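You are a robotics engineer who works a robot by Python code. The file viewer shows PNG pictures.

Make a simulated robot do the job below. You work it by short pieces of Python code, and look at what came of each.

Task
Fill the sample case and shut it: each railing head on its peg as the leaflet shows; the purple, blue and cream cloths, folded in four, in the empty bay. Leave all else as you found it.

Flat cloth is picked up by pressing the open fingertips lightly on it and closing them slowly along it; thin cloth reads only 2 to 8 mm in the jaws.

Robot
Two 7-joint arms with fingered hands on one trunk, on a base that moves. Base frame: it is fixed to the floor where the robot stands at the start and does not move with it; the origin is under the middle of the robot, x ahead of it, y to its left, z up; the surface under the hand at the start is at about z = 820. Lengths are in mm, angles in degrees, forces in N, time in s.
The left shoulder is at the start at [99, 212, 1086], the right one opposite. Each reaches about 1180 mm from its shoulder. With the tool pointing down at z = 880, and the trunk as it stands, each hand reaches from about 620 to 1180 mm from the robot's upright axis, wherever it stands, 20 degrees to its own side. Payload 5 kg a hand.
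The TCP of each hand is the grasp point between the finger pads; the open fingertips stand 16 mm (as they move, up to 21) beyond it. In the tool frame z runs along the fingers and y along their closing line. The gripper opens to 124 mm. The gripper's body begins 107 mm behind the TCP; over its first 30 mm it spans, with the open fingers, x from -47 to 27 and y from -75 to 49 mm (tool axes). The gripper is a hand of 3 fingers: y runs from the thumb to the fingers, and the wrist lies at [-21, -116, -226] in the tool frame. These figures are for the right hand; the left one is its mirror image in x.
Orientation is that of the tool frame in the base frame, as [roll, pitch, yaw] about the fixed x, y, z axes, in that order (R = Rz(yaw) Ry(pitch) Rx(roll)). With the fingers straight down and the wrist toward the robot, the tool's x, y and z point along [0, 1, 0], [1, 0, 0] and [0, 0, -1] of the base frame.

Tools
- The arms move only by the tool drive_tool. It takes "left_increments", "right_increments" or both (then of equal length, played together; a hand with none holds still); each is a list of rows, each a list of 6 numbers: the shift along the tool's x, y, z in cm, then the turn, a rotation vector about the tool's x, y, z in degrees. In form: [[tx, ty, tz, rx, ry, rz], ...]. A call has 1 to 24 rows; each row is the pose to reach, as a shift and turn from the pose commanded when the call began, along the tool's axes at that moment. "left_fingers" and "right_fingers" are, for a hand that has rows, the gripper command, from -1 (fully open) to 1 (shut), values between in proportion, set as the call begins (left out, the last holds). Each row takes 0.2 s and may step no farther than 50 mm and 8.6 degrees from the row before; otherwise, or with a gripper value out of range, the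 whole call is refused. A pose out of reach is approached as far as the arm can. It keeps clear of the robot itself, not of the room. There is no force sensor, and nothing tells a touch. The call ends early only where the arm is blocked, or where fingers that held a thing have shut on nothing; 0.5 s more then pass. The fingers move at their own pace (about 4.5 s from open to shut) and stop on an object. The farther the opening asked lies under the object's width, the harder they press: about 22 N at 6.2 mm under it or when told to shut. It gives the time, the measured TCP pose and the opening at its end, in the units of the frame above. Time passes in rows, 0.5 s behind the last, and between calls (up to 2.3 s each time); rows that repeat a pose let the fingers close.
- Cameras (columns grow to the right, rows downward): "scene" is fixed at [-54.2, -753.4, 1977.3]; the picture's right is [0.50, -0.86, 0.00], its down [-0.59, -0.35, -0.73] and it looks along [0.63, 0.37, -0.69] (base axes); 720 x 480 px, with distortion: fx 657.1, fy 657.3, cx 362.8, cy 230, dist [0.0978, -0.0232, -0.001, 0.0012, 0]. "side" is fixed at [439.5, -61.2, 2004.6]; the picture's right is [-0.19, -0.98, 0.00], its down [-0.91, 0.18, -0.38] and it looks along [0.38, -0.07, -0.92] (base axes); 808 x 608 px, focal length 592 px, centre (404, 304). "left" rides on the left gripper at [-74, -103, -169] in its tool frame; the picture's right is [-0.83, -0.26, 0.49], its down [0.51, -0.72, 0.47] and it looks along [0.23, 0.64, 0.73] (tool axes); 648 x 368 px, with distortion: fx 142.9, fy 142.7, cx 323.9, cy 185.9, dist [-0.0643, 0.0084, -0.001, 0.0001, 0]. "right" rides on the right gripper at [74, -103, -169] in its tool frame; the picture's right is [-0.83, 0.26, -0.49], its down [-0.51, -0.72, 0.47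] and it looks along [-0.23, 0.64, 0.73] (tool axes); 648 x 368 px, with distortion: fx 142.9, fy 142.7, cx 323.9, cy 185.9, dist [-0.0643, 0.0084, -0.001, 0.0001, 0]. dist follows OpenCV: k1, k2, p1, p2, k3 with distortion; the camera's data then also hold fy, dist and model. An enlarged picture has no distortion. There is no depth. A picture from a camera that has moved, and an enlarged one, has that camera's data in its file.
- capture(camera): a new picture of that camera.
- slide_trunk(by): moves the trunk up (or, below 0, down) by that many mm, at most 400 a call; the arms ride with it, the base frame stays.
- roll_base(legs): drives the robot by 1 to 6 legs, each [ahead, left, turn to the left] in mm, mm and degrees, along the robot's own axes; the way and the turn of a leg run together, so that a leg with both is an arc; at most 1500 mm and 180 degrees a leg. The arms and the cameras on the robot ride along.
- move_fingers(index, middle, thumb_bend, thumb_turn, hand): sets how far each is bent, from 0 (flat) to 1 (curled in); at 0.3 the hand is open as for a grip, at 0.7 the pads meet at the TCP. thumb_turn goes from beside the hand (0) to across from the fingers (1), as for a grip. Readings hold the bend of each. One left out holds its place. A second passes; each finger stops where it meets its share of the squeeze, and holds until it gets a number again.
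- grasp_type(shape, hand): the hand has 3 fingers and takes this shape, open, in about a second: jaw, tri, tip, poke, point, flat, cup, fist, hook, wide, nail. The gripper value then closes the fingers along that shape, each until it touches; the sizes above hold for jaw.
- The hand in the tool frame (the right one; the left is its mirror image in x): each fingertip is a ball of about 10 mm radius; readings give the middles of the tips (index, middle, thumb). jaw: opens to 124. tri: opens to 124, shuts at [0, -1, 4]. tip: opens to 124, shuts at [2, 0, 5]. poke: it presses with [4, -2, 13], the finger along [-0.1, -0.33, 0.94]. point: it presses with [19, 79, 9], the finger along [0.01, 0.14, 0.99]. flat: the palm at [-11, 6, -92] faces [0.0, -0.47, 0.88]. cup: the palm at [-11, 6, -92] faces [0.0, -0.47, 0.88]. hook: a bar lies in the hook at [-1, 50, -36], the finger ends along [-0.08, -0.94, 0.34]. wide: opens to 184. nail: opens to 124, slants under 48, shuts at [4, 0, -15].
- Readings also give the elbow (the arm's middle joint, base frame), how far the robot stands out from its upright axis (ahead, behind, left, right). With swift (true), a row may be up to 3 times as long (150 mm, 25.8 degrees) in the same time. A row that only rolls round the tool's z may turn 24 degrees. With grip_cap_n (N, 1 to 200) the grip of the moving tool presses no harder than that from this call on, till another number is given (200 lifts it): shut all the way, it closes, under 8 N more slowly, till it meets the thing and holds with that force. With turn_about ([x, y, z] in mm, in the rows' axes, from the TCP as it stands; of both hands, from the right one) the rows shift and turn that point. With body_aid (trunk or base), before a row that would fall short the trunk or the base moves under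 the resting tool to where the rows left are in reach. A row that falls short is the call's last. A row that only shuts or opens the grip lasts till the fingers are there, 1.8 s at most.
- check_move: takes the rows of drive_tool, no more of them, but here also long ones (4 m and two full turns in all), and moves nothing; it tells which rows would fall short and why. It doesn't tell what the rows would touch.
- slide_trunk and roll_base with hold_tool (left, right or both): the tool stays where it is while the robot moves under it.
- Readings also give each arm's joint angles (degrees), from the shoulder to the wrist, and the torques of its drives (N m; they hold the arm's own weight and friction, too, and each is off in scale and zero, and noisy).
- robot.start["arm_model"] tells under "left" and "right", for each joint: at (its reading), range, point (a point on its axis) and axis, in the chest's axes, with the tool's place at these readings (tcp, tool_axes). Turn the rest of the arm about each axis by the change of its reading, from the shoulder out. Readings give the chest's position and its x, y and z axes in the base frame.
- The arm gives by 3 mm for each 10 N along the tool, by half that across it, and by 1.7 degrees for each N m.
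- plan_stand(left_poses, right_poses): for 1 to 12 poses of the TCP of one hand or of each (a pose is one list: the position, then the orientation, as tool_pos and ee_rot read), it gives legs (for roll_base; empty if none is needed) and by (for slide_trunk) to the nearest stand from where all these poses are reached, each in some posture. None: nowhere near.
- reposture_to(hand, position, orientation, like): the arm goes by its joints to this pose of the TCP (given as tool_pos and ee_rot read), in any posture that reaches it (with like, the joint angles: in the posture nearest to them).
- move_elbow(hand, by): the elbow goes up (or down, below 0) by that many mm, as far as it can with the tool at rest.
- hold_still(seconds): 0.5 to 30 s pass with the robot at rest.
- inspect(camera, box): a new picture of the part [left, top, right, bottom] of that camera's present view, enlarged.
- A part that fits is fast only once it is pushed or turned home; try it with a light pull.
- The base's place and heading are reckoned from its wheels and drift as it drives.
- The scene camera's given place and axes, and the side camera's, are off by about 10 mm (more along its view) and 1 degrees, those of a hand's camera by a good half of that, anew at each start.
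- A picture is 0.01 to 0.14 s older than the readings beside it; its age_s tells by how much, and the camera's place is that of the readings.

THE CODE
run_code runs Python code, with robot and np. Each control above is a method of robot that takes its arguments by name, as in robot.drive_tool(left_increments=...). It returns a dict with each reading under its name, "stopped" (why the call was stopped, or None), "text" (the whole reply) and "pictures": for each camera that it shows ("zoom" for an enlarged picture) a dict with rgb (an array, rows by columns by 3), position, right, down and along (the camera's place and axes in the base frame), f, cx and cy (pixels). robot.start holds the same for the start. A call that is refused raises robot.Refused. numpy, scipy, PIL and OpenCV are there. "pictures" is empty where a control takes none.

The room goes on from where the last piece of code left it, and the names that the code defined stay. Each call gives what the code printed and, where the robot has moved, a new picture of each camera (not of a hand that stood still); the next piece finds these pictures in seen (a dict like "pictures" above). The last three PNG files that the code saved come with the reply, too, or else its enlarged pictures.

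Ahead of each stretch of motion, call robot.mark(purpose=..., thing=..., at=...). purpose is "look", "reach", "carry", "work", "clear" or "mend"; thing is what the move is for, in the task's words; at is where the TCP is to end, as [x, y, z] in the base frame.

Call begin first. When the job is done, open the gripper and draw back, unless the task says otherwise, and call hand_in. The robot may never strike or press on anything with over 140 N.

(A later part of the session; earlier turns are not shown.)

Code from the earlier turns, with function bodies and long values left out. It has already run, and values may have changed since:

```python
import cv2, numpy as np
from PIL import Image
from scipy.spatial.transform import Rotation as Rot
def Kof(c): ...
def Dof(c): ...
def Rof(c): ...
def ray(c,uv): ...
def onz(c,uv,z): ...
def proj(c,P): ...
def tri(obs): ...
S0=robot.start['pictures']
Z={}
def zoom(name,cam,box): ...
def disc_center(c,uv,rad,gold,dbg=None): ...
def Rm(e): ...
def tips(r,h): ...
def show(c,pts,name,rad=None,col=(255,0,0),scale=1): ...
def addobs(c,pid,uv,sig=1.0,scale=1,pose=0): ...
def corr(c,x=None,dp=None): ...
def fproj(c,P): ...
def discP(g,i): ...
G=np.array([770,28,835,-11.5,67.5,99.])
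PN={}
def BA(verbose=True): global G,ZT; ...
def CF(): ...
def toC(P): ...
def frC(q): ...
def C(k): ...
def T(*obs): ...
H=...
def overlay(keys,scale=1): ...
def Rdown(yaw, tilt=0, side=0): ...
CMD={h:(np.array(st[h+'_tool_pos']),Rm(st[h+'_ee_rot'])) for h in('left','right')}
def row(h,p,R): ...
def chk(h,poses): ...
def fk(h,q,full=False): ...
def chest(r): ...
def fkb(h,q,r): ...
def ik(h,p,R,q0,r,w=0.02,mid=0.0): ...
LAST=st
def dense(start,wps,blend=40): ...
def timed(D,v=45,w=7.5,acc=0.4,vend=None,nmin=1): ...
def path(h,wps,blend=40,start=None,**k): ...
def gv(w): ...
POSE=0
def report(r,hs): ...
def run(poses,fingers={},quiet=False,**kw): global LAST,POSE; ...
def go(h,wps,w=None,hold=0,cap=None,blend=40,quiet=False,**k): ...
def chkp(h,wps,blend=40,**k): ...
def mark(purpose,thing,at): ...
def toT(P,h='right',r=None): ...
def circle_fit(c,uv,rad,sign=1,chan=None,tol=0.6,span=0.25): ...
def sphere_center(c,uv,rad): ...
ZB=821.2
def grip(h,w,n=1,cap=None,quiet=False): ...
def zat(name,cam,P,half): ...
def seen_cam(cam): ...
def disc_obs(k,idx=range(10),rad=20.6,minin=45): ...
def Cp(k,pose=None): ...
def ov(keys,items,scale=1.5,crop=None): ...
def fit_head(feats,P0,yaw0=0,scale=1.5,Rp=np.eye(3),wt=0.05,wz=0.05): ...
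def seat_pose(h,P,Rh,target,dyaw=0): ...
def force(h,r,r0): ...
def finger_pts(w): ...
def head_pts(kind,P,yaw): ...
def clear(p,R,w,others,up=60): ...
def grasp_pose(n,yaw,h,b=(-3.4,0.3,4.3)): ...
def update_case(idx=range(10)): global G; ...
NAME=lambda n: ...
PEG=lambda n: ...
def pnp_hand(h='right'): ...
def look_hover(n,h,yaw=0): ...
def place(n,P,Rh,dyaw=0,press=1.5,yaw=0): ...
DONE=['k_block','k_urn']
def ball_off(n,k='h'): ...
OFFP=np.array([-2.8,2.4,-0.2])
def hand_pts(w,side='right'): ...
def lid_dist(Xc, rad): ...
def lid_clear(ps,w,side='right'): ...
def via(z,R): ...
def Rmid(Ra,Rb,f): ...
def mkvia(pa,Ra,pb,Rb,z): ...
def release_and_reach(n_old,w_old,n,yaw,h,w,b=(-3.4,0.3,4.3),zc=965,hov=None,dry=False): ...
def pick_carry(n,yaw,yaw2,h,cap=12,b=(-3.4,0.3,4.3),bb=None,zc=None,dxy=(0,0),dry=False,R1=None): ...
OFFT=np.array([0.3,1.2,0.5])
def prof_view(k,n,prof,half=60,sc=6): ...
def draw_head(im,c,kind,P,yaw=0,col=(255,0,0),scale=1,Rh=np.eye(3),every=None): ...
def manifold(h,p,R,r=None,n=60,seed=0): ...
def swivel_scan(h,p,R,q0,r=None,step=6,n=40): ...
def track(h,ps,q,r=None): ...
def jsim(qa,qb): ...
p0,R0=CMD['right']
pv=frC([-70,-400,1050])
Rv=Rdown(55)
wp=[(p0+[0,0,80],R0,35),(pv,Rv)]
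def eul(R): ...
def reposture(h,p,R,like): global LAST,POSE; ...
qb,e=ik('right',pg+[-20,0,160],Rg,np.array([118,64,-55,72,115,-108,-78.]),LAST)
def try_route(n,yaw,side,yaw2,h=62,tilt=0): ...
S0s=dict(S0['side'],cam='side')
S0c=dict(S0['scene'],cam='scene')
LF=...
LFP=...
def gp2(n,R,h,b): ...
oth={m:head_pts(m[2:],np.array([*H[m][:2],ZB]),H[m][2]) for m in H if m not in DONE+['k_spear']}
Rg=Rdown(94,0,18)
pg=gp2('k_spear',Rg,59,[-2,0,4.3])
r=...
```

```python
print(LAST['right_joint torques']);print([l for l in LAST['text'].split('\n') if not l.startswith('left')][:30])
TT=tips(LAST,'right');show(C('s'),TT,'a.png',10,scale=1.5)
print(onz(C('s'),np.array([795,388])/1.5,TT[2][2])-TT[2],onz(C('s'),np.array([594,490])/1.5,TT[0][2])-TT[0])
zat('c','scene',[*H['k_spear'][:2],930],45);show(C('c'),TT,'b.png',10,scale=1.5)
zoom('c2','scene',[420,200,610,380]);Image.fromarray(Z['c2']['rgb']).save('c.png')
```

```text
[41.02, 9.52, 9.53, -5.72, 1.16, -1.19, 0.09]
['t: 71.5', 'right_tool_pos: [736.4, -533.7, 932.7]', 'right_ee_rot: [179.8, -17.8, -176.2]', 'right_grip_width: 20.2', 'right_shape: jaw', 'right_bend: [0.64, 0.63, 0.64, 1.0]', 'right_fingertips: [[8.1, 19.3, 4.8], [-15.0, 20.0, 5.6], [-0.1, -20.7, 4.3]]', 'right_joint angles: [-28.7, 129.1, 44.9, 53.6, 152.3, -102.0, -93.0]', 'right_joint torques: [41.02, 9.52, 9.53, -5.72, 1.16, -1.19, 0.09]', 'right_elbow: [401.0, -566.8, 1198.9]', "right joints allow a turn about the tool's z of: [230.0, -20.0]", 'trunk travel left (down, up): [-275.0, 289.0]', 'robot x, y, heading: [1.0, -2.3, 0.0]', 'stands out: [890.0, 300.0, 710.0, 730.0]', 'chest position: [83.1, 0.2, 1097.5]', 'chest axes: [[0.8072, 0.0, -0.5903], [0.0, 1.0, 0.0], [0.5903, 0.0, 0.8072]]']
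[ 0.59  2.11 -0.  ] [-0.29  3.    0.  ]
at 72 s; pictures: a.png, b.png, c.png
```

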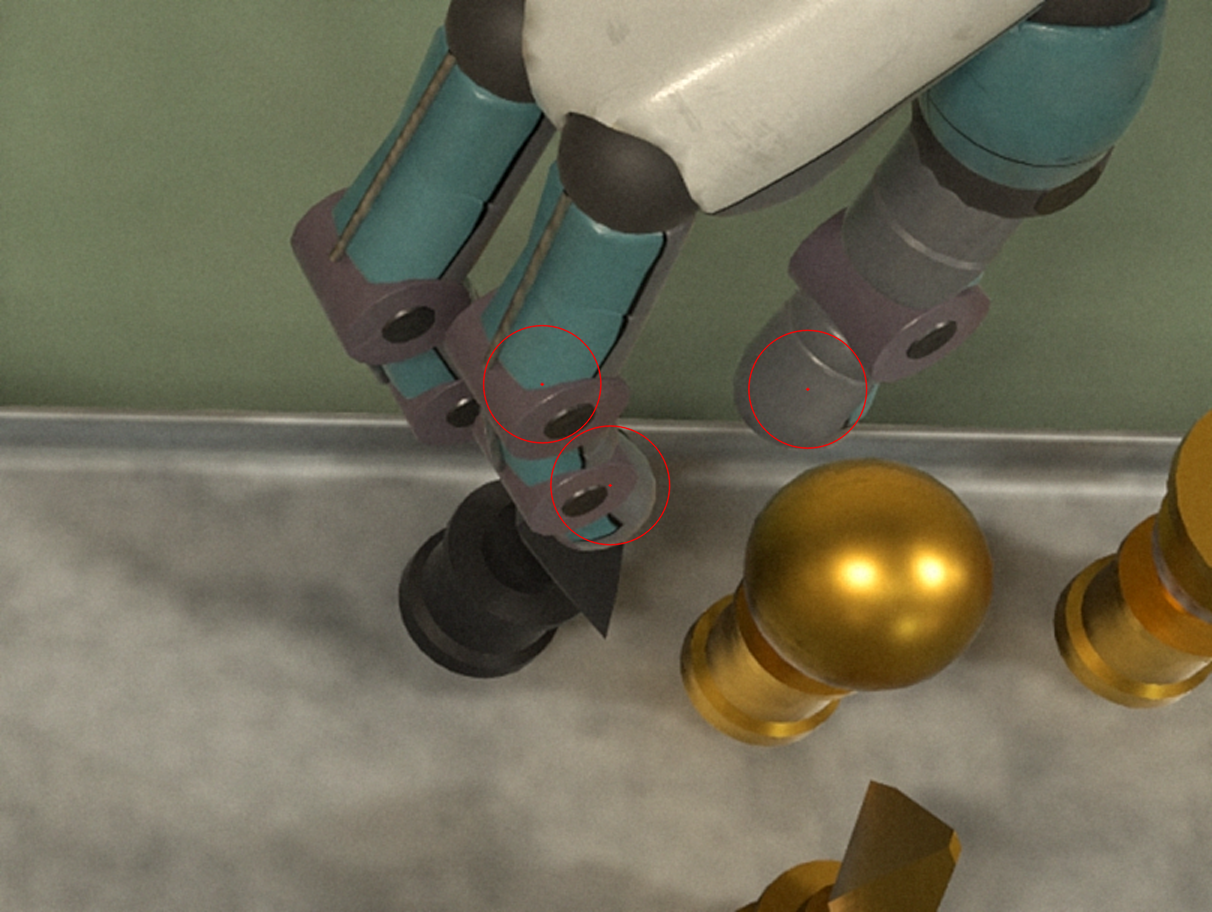

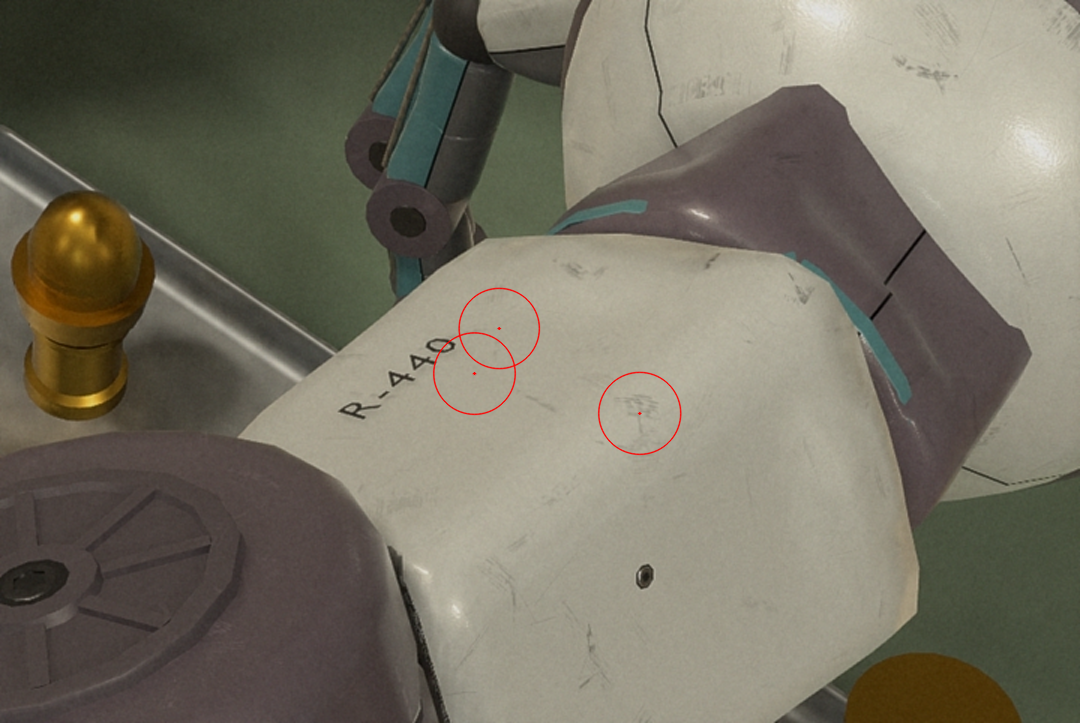

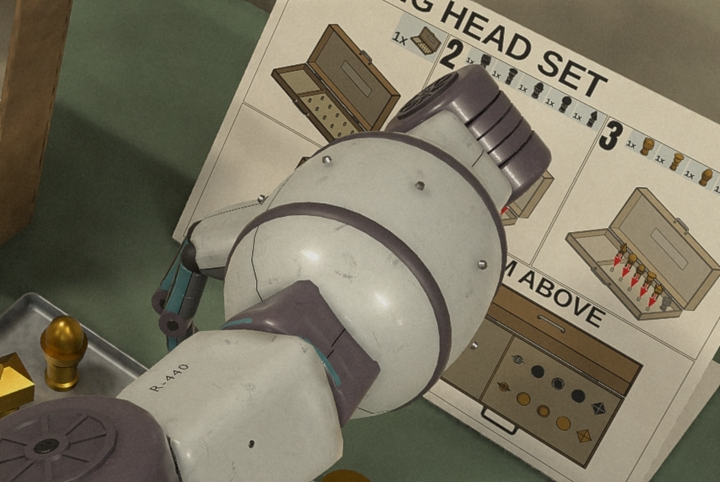

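```python
r=robot.capture(camera='right');print(r['text'][:600]);print({k:v for k,v in r['pictures']['right'].items() if k!='rgb'});print(seen_cam('right')['position'],CMD['right'][0])
```

```text
taken
{'position': array([ 723.8, -639.1, 1114.9]), 'right': array([0.92, 0.32, 0.22]), 'down': array([ 0.38, -0.7 , -0.61]), 'along': array([-0.04,  0.64, -0.76]), 'f': 142.9, 'cx': 323.9, 'cy': 185.9, 'fy': 142.7, 'dist': array([-0.06,  0.01, -0.  ,  0.  ,  0.  ]), 'model': 'radial', 'age_s': 0.103}
[ 724.8  -639.03 1115.1 ] [ 736.87 -530.69  932.41]
at 72 s; pictures: none, as the robot has not moved
```

```python
r=go('right',[(pg+[0,0.3,0],Rg)],v=14,hold=1)
print(r['right_joint torques'])
zat('s','side',[*H['k_spear'][:2],890],32);TT=tips(LAST,'right');show(C('s'),TT+[0.2,2.5,0],'c.png',10,scale=1.5)
ov(['s'],[(m[2:],[*H[m][:2],ZB],H[m][2]) for m in H if m not in DONE])
```

```text
t 73.1 stopped None
  right [ 736.5 -533.5  884.9] err [-0.37 -3.11  0.49] [ 0.2  -0.09 -0.26] w 20.2 q [-33.4, 128.0, 48.1, 54.2, 150.1, -99.4, -93.9] tips [[8.1, 19.3, 4.8], [-15.0, 20.0, 5.6], [-0.1, -20.7, 4.3]]
[42.41, 8.11, 10.05, -5.96, 1.12, -1.19, -0.05]
at 73 s; pictures: scene, right, side, c.png, a.png
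```

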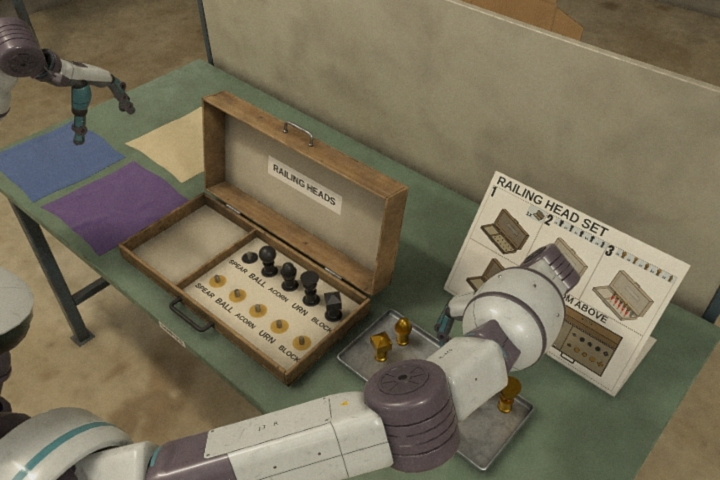

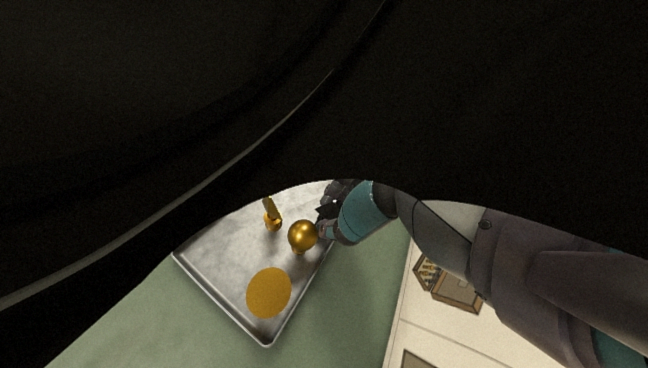

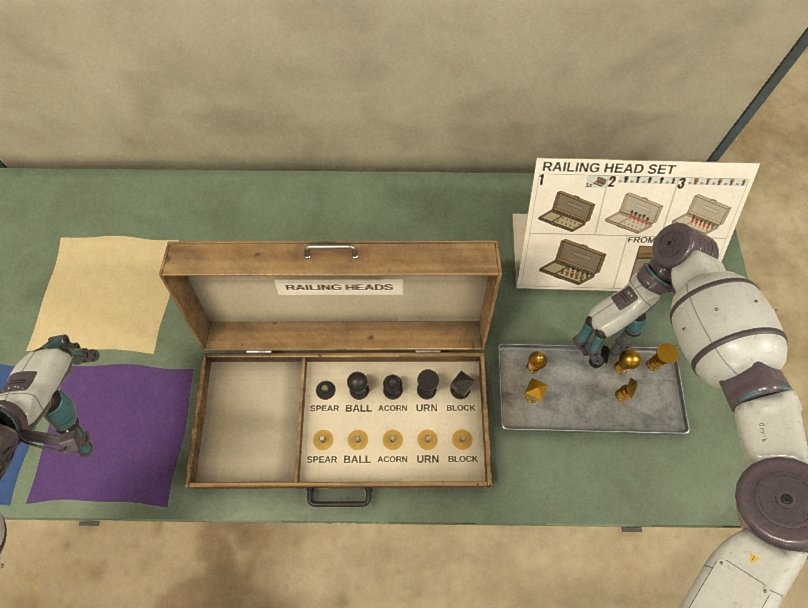

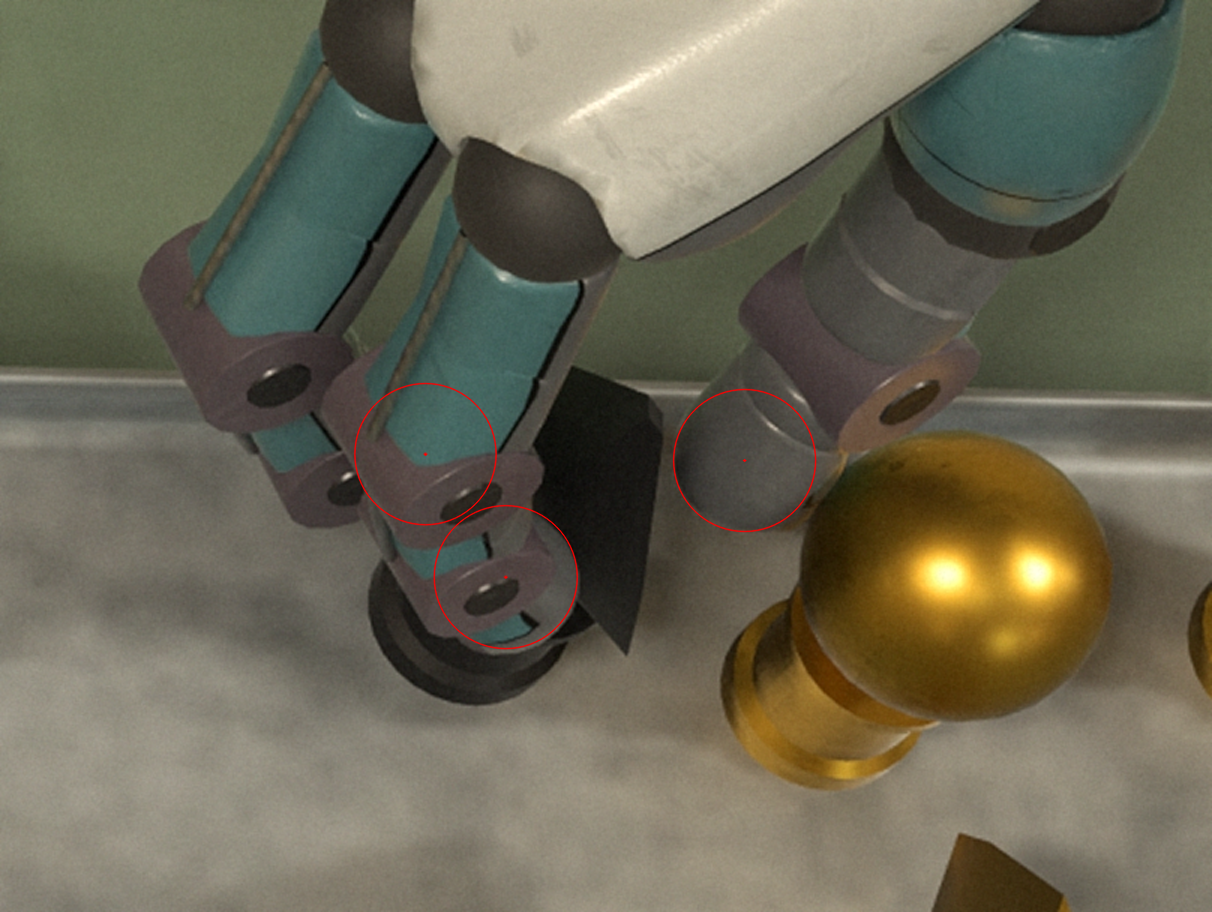

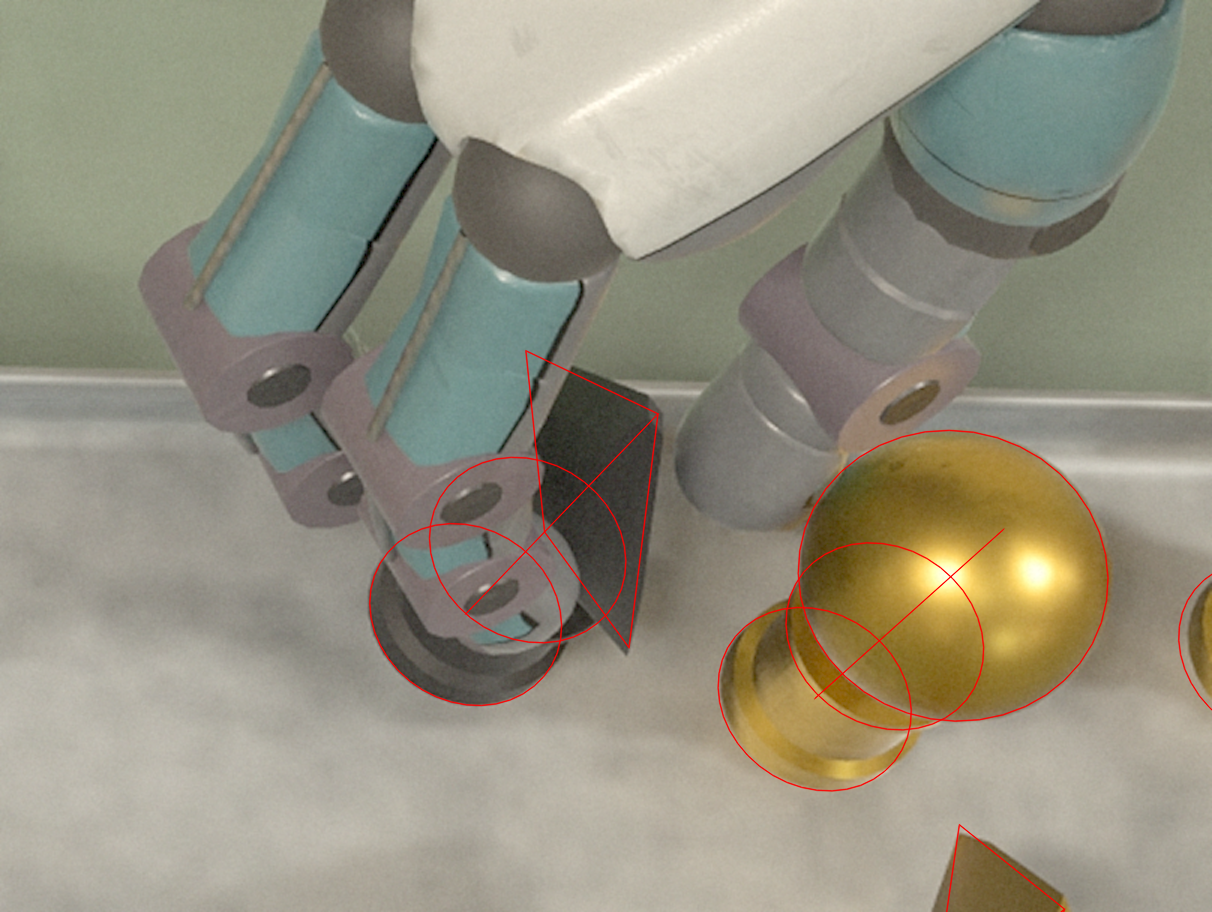

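```python
def resync(h): CMD[h]=(np.array(LAST[h+'_tool_pos'],float),Rm(LAST[h+'_ee_rot']))
resync('right')
p0,R0=CMD['right'];pg=p0+[0,1.4,0]
r=run({'right':[(pg,R0)]*5},{'right':gv(0)},grip_cap_n=10)
mark('carry',NAME('k_spear'),discP(G,0)+[0,0,63])
zat('s','side',[*H['k_spear'][:2],890],32);zat('h','right',[*H['k_spear'][:2],870],30)
PN['right',POSE]=np.r_[0.2,2.5,0,0,0,0]
ov(['s','h'],[(m[2:],[*H[m][:2],ZB],H[m][2]) for m in H if m not in DONE],1.2)
```

```text
t 74.5 stopped None
  right [ 736.7 -531.6  885.3] err [0.2 0.5 0.4] [ 0.01 -0.1   0.  ] w 7.2 q [-33.4, 128.1, 48.1, 54.3, 150.1, -99.3, -93.8] tips [[9.2, 14.0, 5.3], [-16.2, 12.9, 5.0], [0.2, -12.9, 4.0]]
at 75 s; pictures: scene, right, side, a.png, b.png
```

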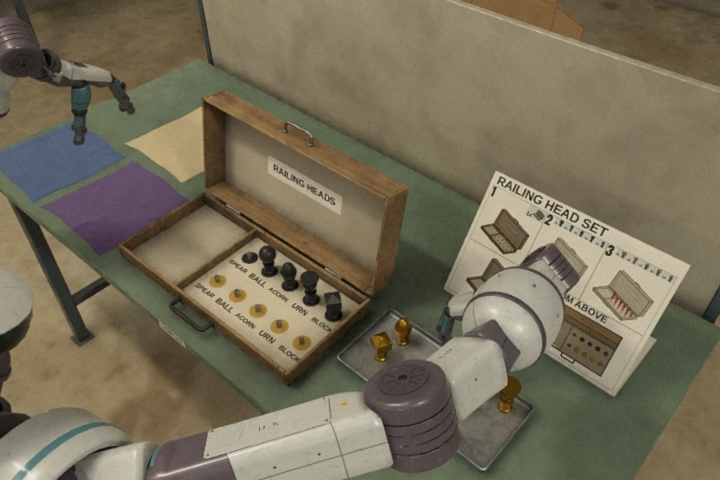

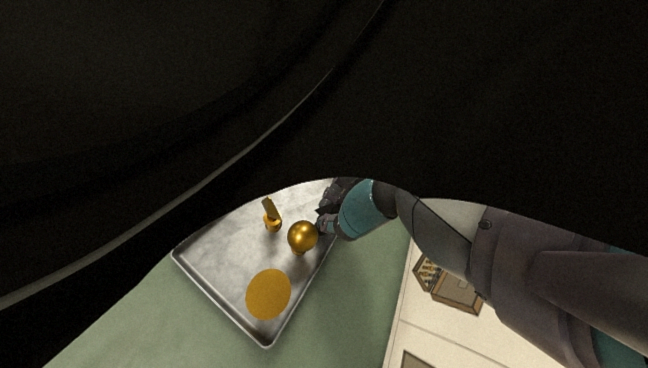

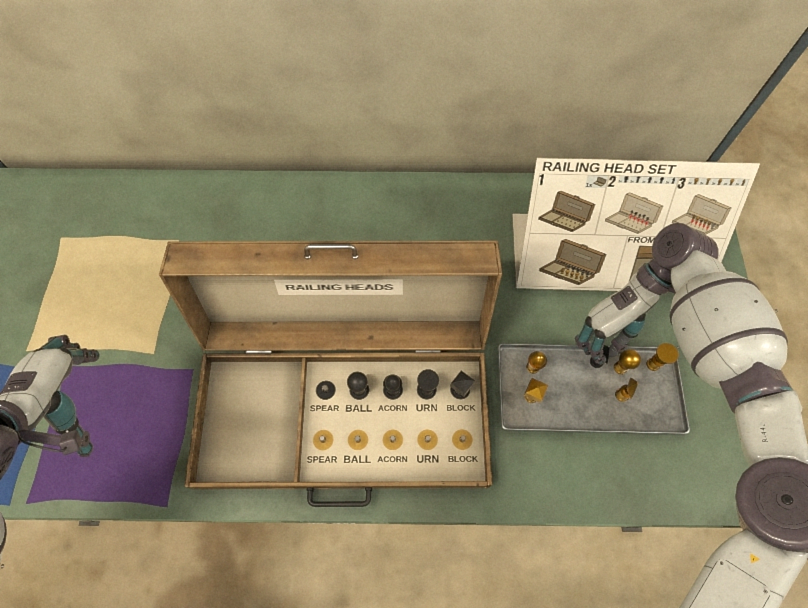

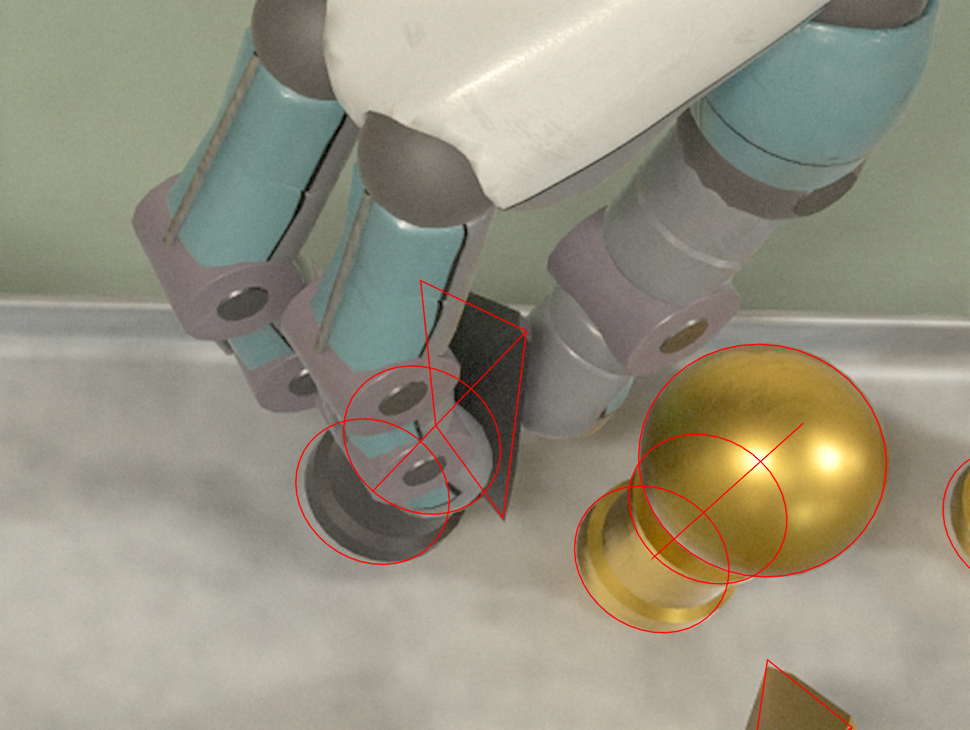

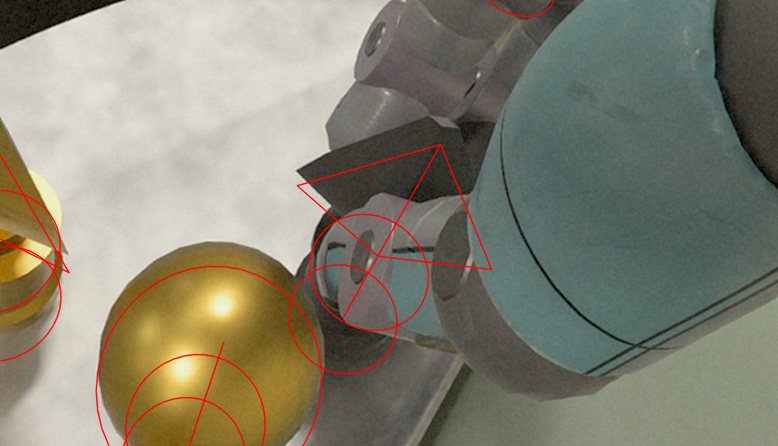

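```python
pg,Rg=CMD['right'];bt=Rg.T@(np.array([*H['k_spear'][:2],ZB])+[0,-1.5,0]-pg-[0.2,2.0,0]);print(bt)
R1=Rdown(G[3]+4,0,18);OFFP=np.array([-2.1,2.6,-0.8]);ph=discP(G,0)+[0,0,27]-R1@bt-OFFP;zc=1008
wp=[(np.array([pg[0],pg[1],zc]),Rg,35)]+mkvia(pg,Rg,ph,R1,zc)+[(np.array([ph[0],ph[1],zc]),R1,25),(ph,R1)]
ps=path('right',wp);print(lid_clear(ps,10));c=chkp('right',wp+[(ph-[0,0,29],R1)])
if 'every row' in c['text'] and lid_clear(ps,10)>18:
    r=go('right',wp)
    P0=look_hover('k_spear',59,G[3])
    zat('c','scene',P0+[0,0,25],35);ov(['s','h','c'],[('spear',P0,G[3])])
```

```text
[-20.52  -1.13  60.31]
29.6
21 rows: every row is in reach
t 79.1 stopped None
  right [788.   31.7 925.1] err [ 2.    0.34 -0.49] [-0.12 -0.18 -0.07] w 6.0 q [-34.0, 146.7, 71.7, 109.8, 64.0, -59.9, 100.3] tips [[7.6, 14.2, 5.5], [-16.2, 12.9, 5.0], [-0.3, -13.9, 4.1]]
case [5, 6, 7] moved [ 0.13 -0.11 -0.04] rms 0.13
pnp [0, 1, 2, 5, 6] [-2.99  4.07 -0.78  0.11  0.05  0.27] rms 0.16
at 79 s; pictures: scene, right, side, a.png, b.png, c.png
```

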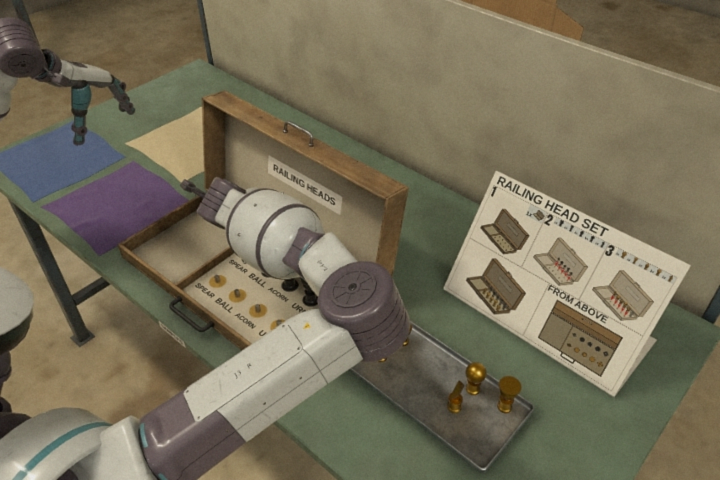

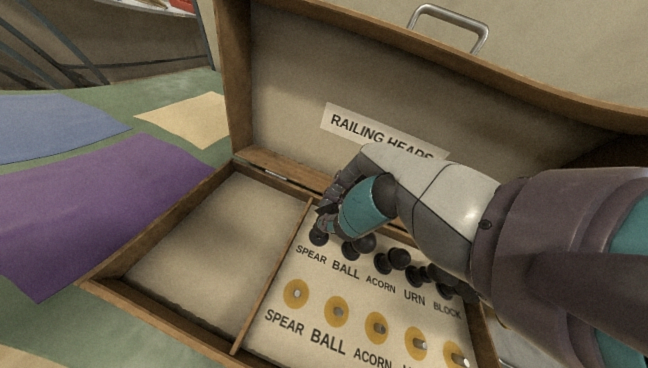

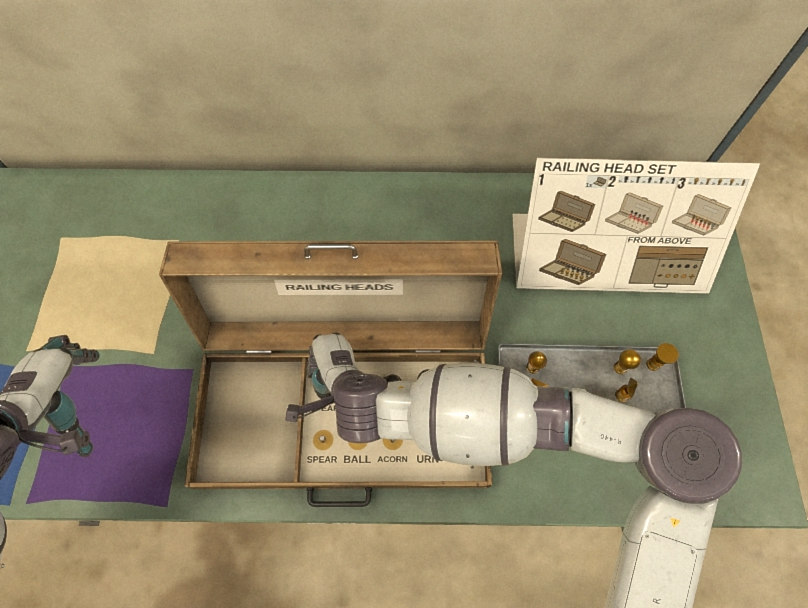

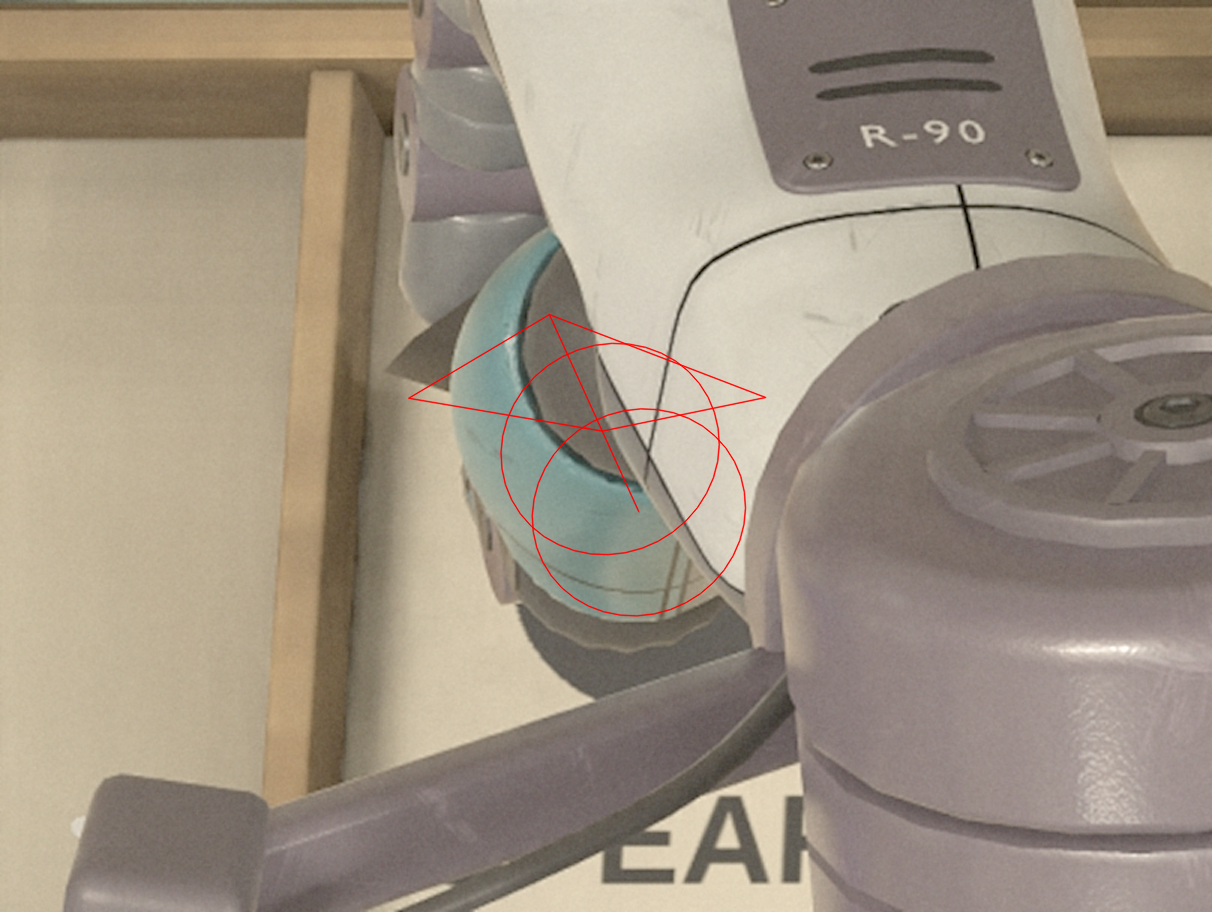

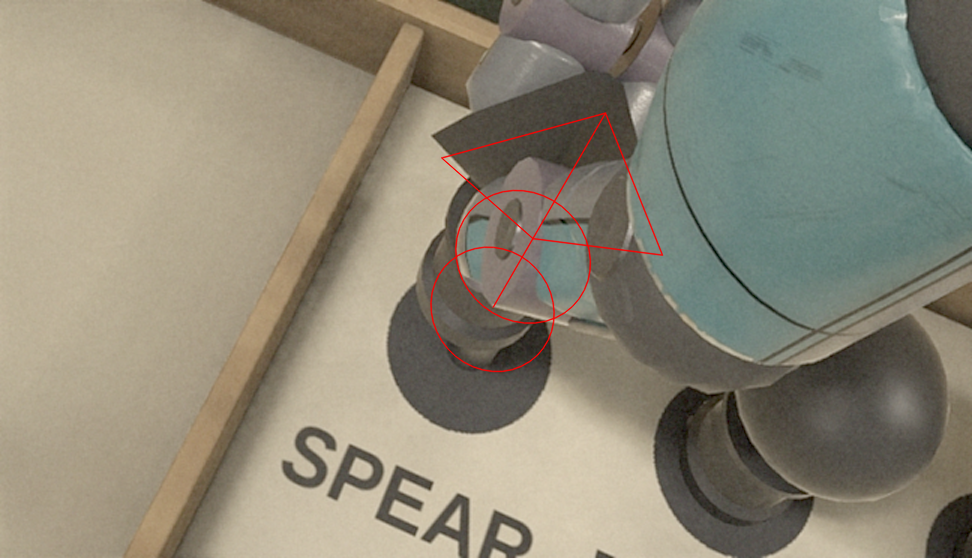

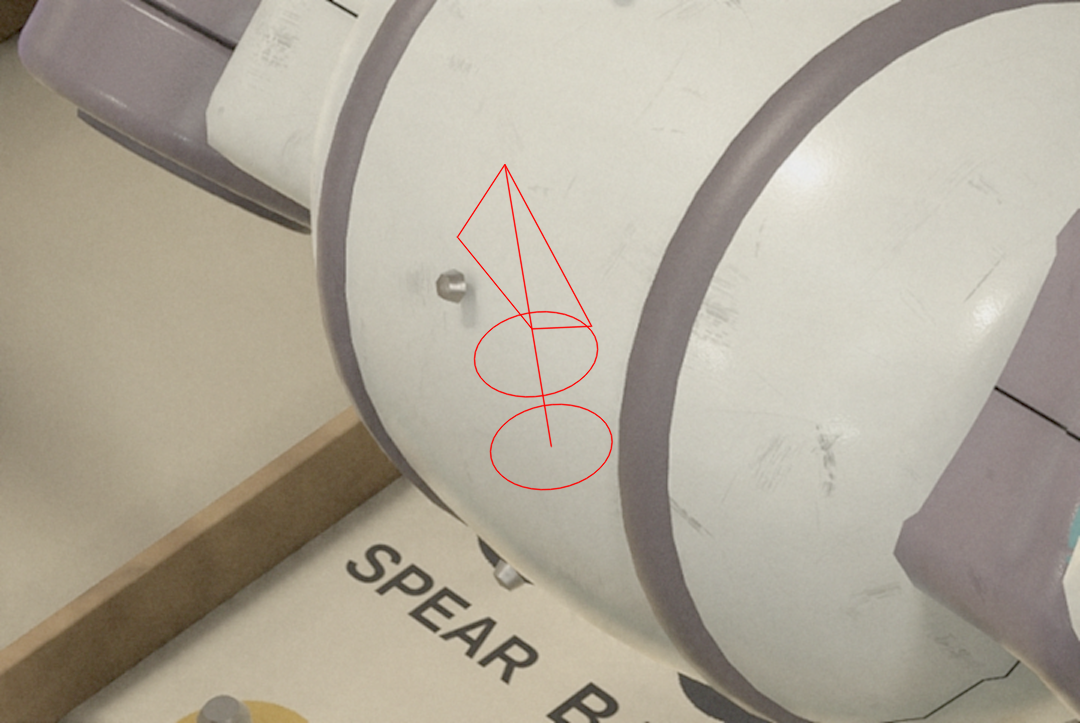

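```python
zat('l','left',P0+[0,0,20],34);PN['left',POSE]=PN['left',0]
for i,v in disc_obs('l',rad=20,minin=25).items(): print(i,v[1:])
ov(['l'],[('spear',P0,G[3])],2)
Image.fromarray((255*(cv2.resize(Z['h']['rgb'],None,fx=3,fy=3,interpolation=cv2.INTER_CUBIC)/255.)**0.5).astype(np.uint8)[100:900,700:1400]).save('b.png')
```

```text
0 (array([2.68, 0.23]), np.float64(20.07360710591062), 56)
1 (array([ 2.71, -0.03]), np.float64(20.156515668780816), 50)
at 79 s; pictures: a.png, b.png
```

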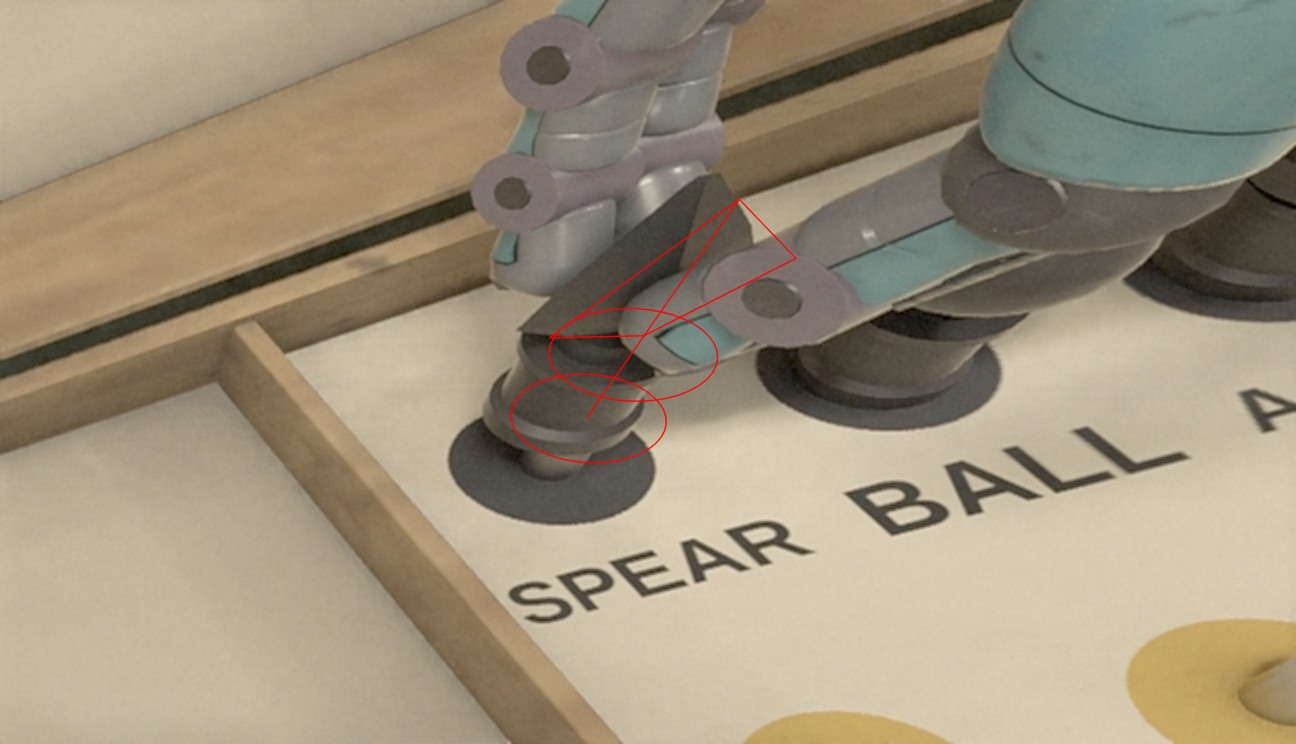

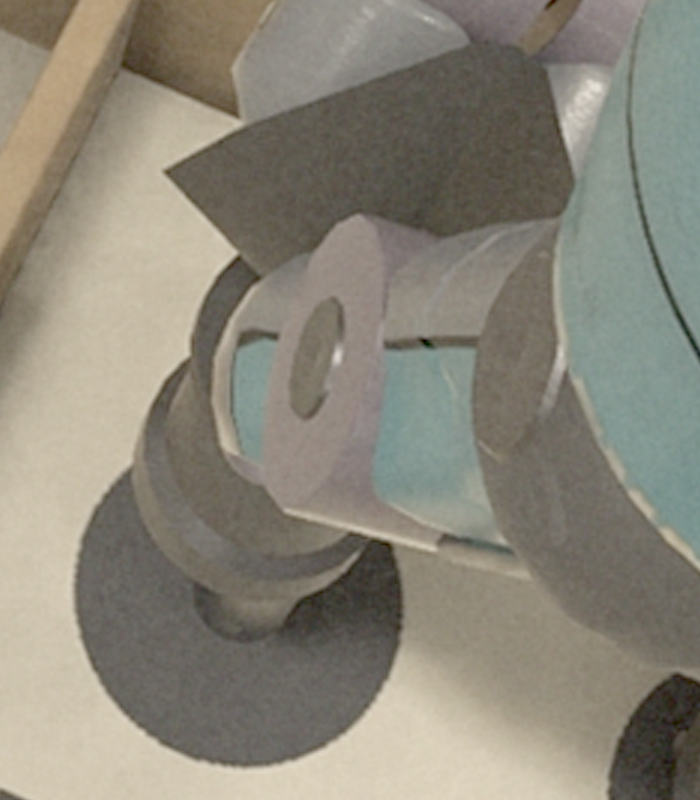

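```python
PN['left',POSE]=PN['left',0]+[-2.7,-0.1,0,0,0,0]
hb=lambda L:[((x+700)/2,(y+100)/2) for x,y in L];lb=lambda L:[(x*.75,y*.75) for x,y in L]
feats=[('h','ring',(0,14),hb([(133,480),(150,540),(195,585),(255,601),(310,595),(355,563)])),('h','ring',(30,14),hb([(190,345),(205,295),(238,260)])),
('h','pt',(0,22.5,53),hb([(164,172)])[0]),('h','pt',(0,0,89.5),hb([(497,48)])[0]),('s','pt',(0,22.5,53),(386,371)),
('l','ring',(0,14),lb([(483,415),(497,438),(540,454),(590,455),(630,433)])),('l','pt',(0,22.5,53),lb([(518,330)])[0]),('l','pt',(0,0,89.5),lb([(711,176)])[0])]
P,Rh=fit_head(feats,P0,G[3],wz=0.01)
ov(['l','h'],[('spear',P,0,Rh)])
resync('right')
ps,Rs=seat_pose('right',P,Rh,discP(G,0));chkp('right',[(ps+[0,0,21],Rs,2),(ps+[0,0,-2],Rs)],v=8,w=4);
```

```text
base [784.3   37.73 863.24] rel [1.5  4.61 3.15] tilt [1.74 1.34] yaw -9.6 rms 0.74 sd [0.14 0.13 0.24 0.14 0.15 0.51]
6 rows: every row is in reach
at 79 s; pictures: scene, side, a.png, b.png
```

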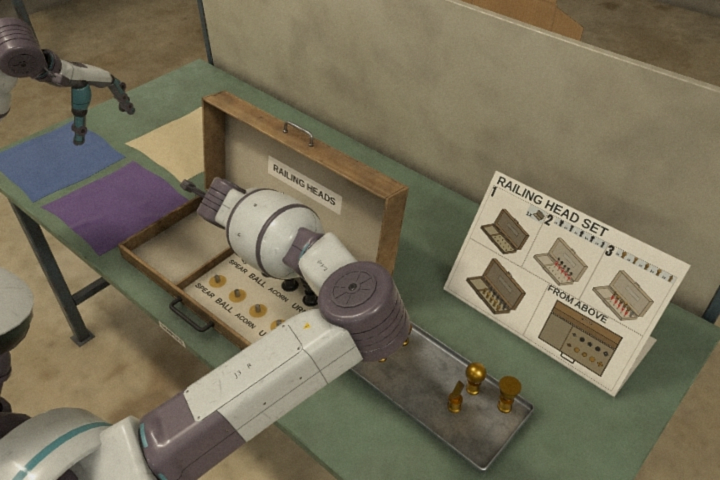

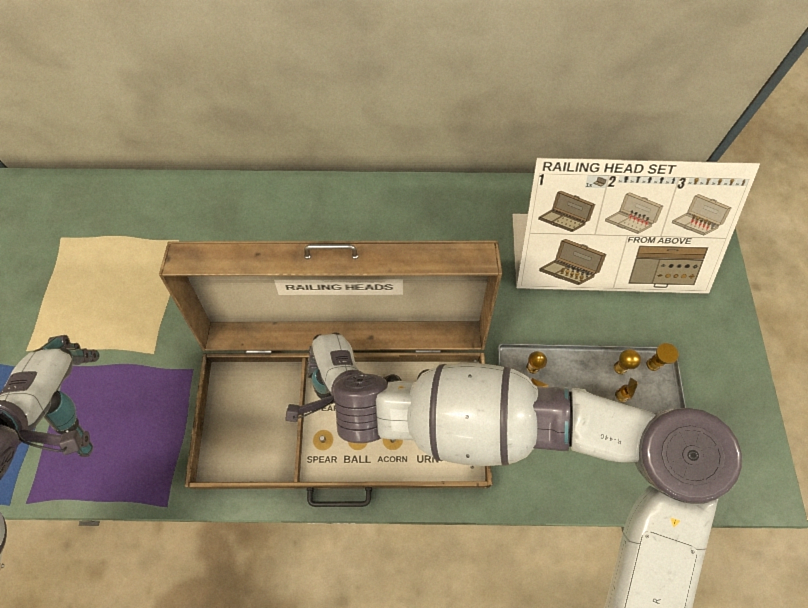

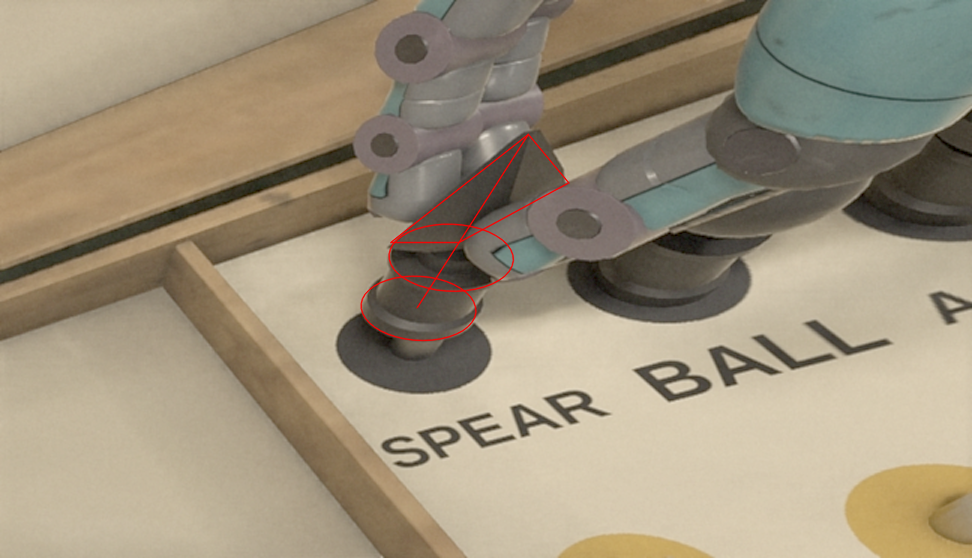

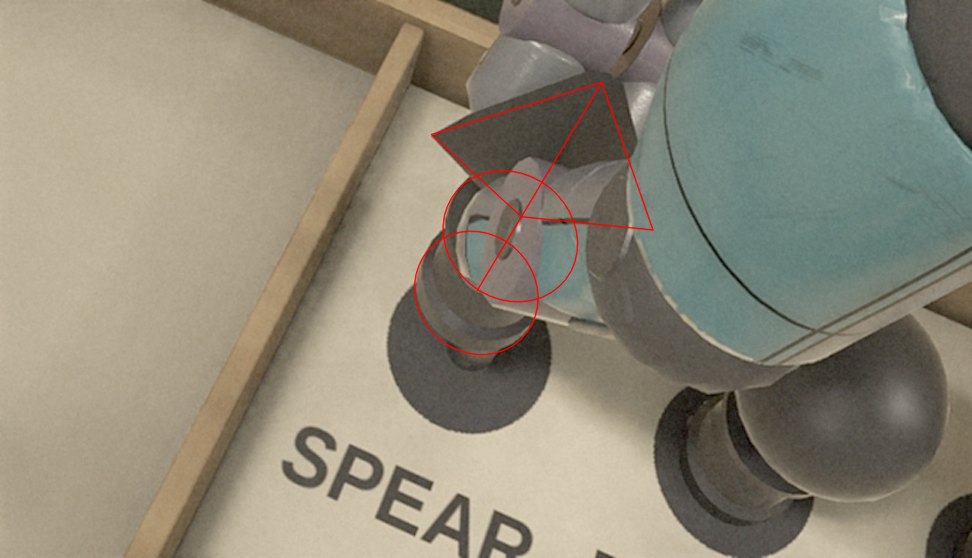

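```python
best=None
for ht in (89.5,91,92.5,94):
  for hc in (53,54.5):
    f2=[(k,t,((0,0,ht) if t=='pt' and m[2]>80 else (0,22.5,hc) if t=='pt' else m),uv) for k,t,m,uv in feats];print(ht,hc,end=' ');fit_head(f2,P0,G[3],wz=0.01)
```

```text
89.5 53 base [784.3   37.73 863.24] rel [1.5  4.61 3.15] tilt [1.74 1.34] yaw -9.6 rms 0.74 sd [0.14 0.13 0.24 0.14 0.15 0.51]
89.5 54.5 base [784.41  37.64 862.89] rel [1.61 4.52 2.8 ] tilt [1.65 1.32] yaw -8.4 rms 0.87 sd [0.14 0.13 0.24 0.13 0.15 0.51]
91 53 base [784.52  37.46 862.67] rel [1.72 4.35 2.58] tilt [1.33 0.96] yaw -10.5 rms 0.63 sd [0.14 0.13 0.24 0.13 0.14 0.51]
91 54.5 base [784.62  37.38 862.33] rel [1.82 4.26 2.23] tilt [1.26 0.96] yaw -9.3 rms 0.74 sd [0.14 0.13 0.23 0.13 0.14 0.51]
92.5 53 base [784.72  37.2  862.13] rel [1.92 4.08 2.03] tilt [0.92 0.59] yaw -11.4 rms 0.56 sd [0.14 0.13 0.24 0.13 0.14 0.51]
92.5 54.5 base [784.83  37.12 861.77] rel [2.03 4.   1.68] tilt [0.87 0.59] yaw -10.2 rms 0.64 sd [0.14 0.13 0.23 0.13 0.14 0.51]
94 53 base [784.93  36.94 861.58] rel [2.13 3.82 1.49] tilt [0.51 0.22] yaw -12.4 rms 0.57 sd [0.14 0.13 0.23 0.13 0.14 0.51]
94 54.5 base [785.04  36.86 861.22] rel [2.24 3.74 1.13] tilt [0.47 0.23] yaw -11.1 rms 0.6 sd [0.14 0.13 0.23 0.13 0.14 0.51]
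at 79 s; pictures: none, as the robot has not moved
```

```python
f2=[(k,t,((0,0,92.5) if t=='pt' and m[2]>80 else m),uv) for k,t,m,uv in feats];P,Rh=fit_head(f2,P0,G[3],wz=0.01)
pn=PN['right',POSE];pl_=PN['left',POSE];r0=LAST
print('in-hand',toT(P-pn[:3]))
ps,Rs=seat_pose('right',P,Rh,discP(G,0))
r=go('right',[(ps+[0,0,21],Rs)],v=8,w=4,acc=0.8)
e=np.array(r['right_tool_pos'])-CMD['right'][0]
if np.abs(e[:2]).max()>0.9: CMD['right']=(np.array(r['right_tool_pos']),CMD['right'][1])
r=go('right',[(ps+[0,0,18],Rs,1),(ps+[0,0,-1.5],Rs)],v=8,w=4,acc=0.8);print(force('right',r,r0))
PN['right',POSE]=pn;PN['left',POSE]=pl_;Pq=discP(G,0)+[0,0,25];zat('l','left',Pq,34);zat('h','right',Pq,33)
ov(['l','h'],[('spear',discP(G,0),G[3])],1.5)
```

```text
base [784.72  37.2  862.13] rel [1.92 4.08 2.03] tilt [0.92 0.59] yaw -11.4 rms 0.56 sd [0.14 0.13 0.24 0.13 0.14 0.51]
in-hand [-17.79  -0.66  59.6 ]
t 80.0 stopped None
  right [784.1  28.7 917.8] err [-1.33  0.07 -0.38] [ 0.17  0.2  -0.05] w 7.2 q [-34.1, 146.6, 71.0, 110.7, 62.6, -60.1, 101.1] tips [[8.9, 14.3, 3.8], [-14.7, 13.5, 5.1], [0.2, -12.9, 3.1]]
t 81.3 stopped None
  right [785.5  29.  897.4] err [0.07 0.37 1.72] [0.17 0.2  0.05] w 6.8 q [-36.3, 146.6, 71.0, 110.6, 60.2, -59.9, 101.9] tips [[8.0, 12.5, 3.4], [-16.3, 12.0, 4.7], [0.0, -14.3, 4.6]]
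[-0.43  1.83  2.2 ]
at 81 s; pictures: scene, right, side, a.png, b.png
```

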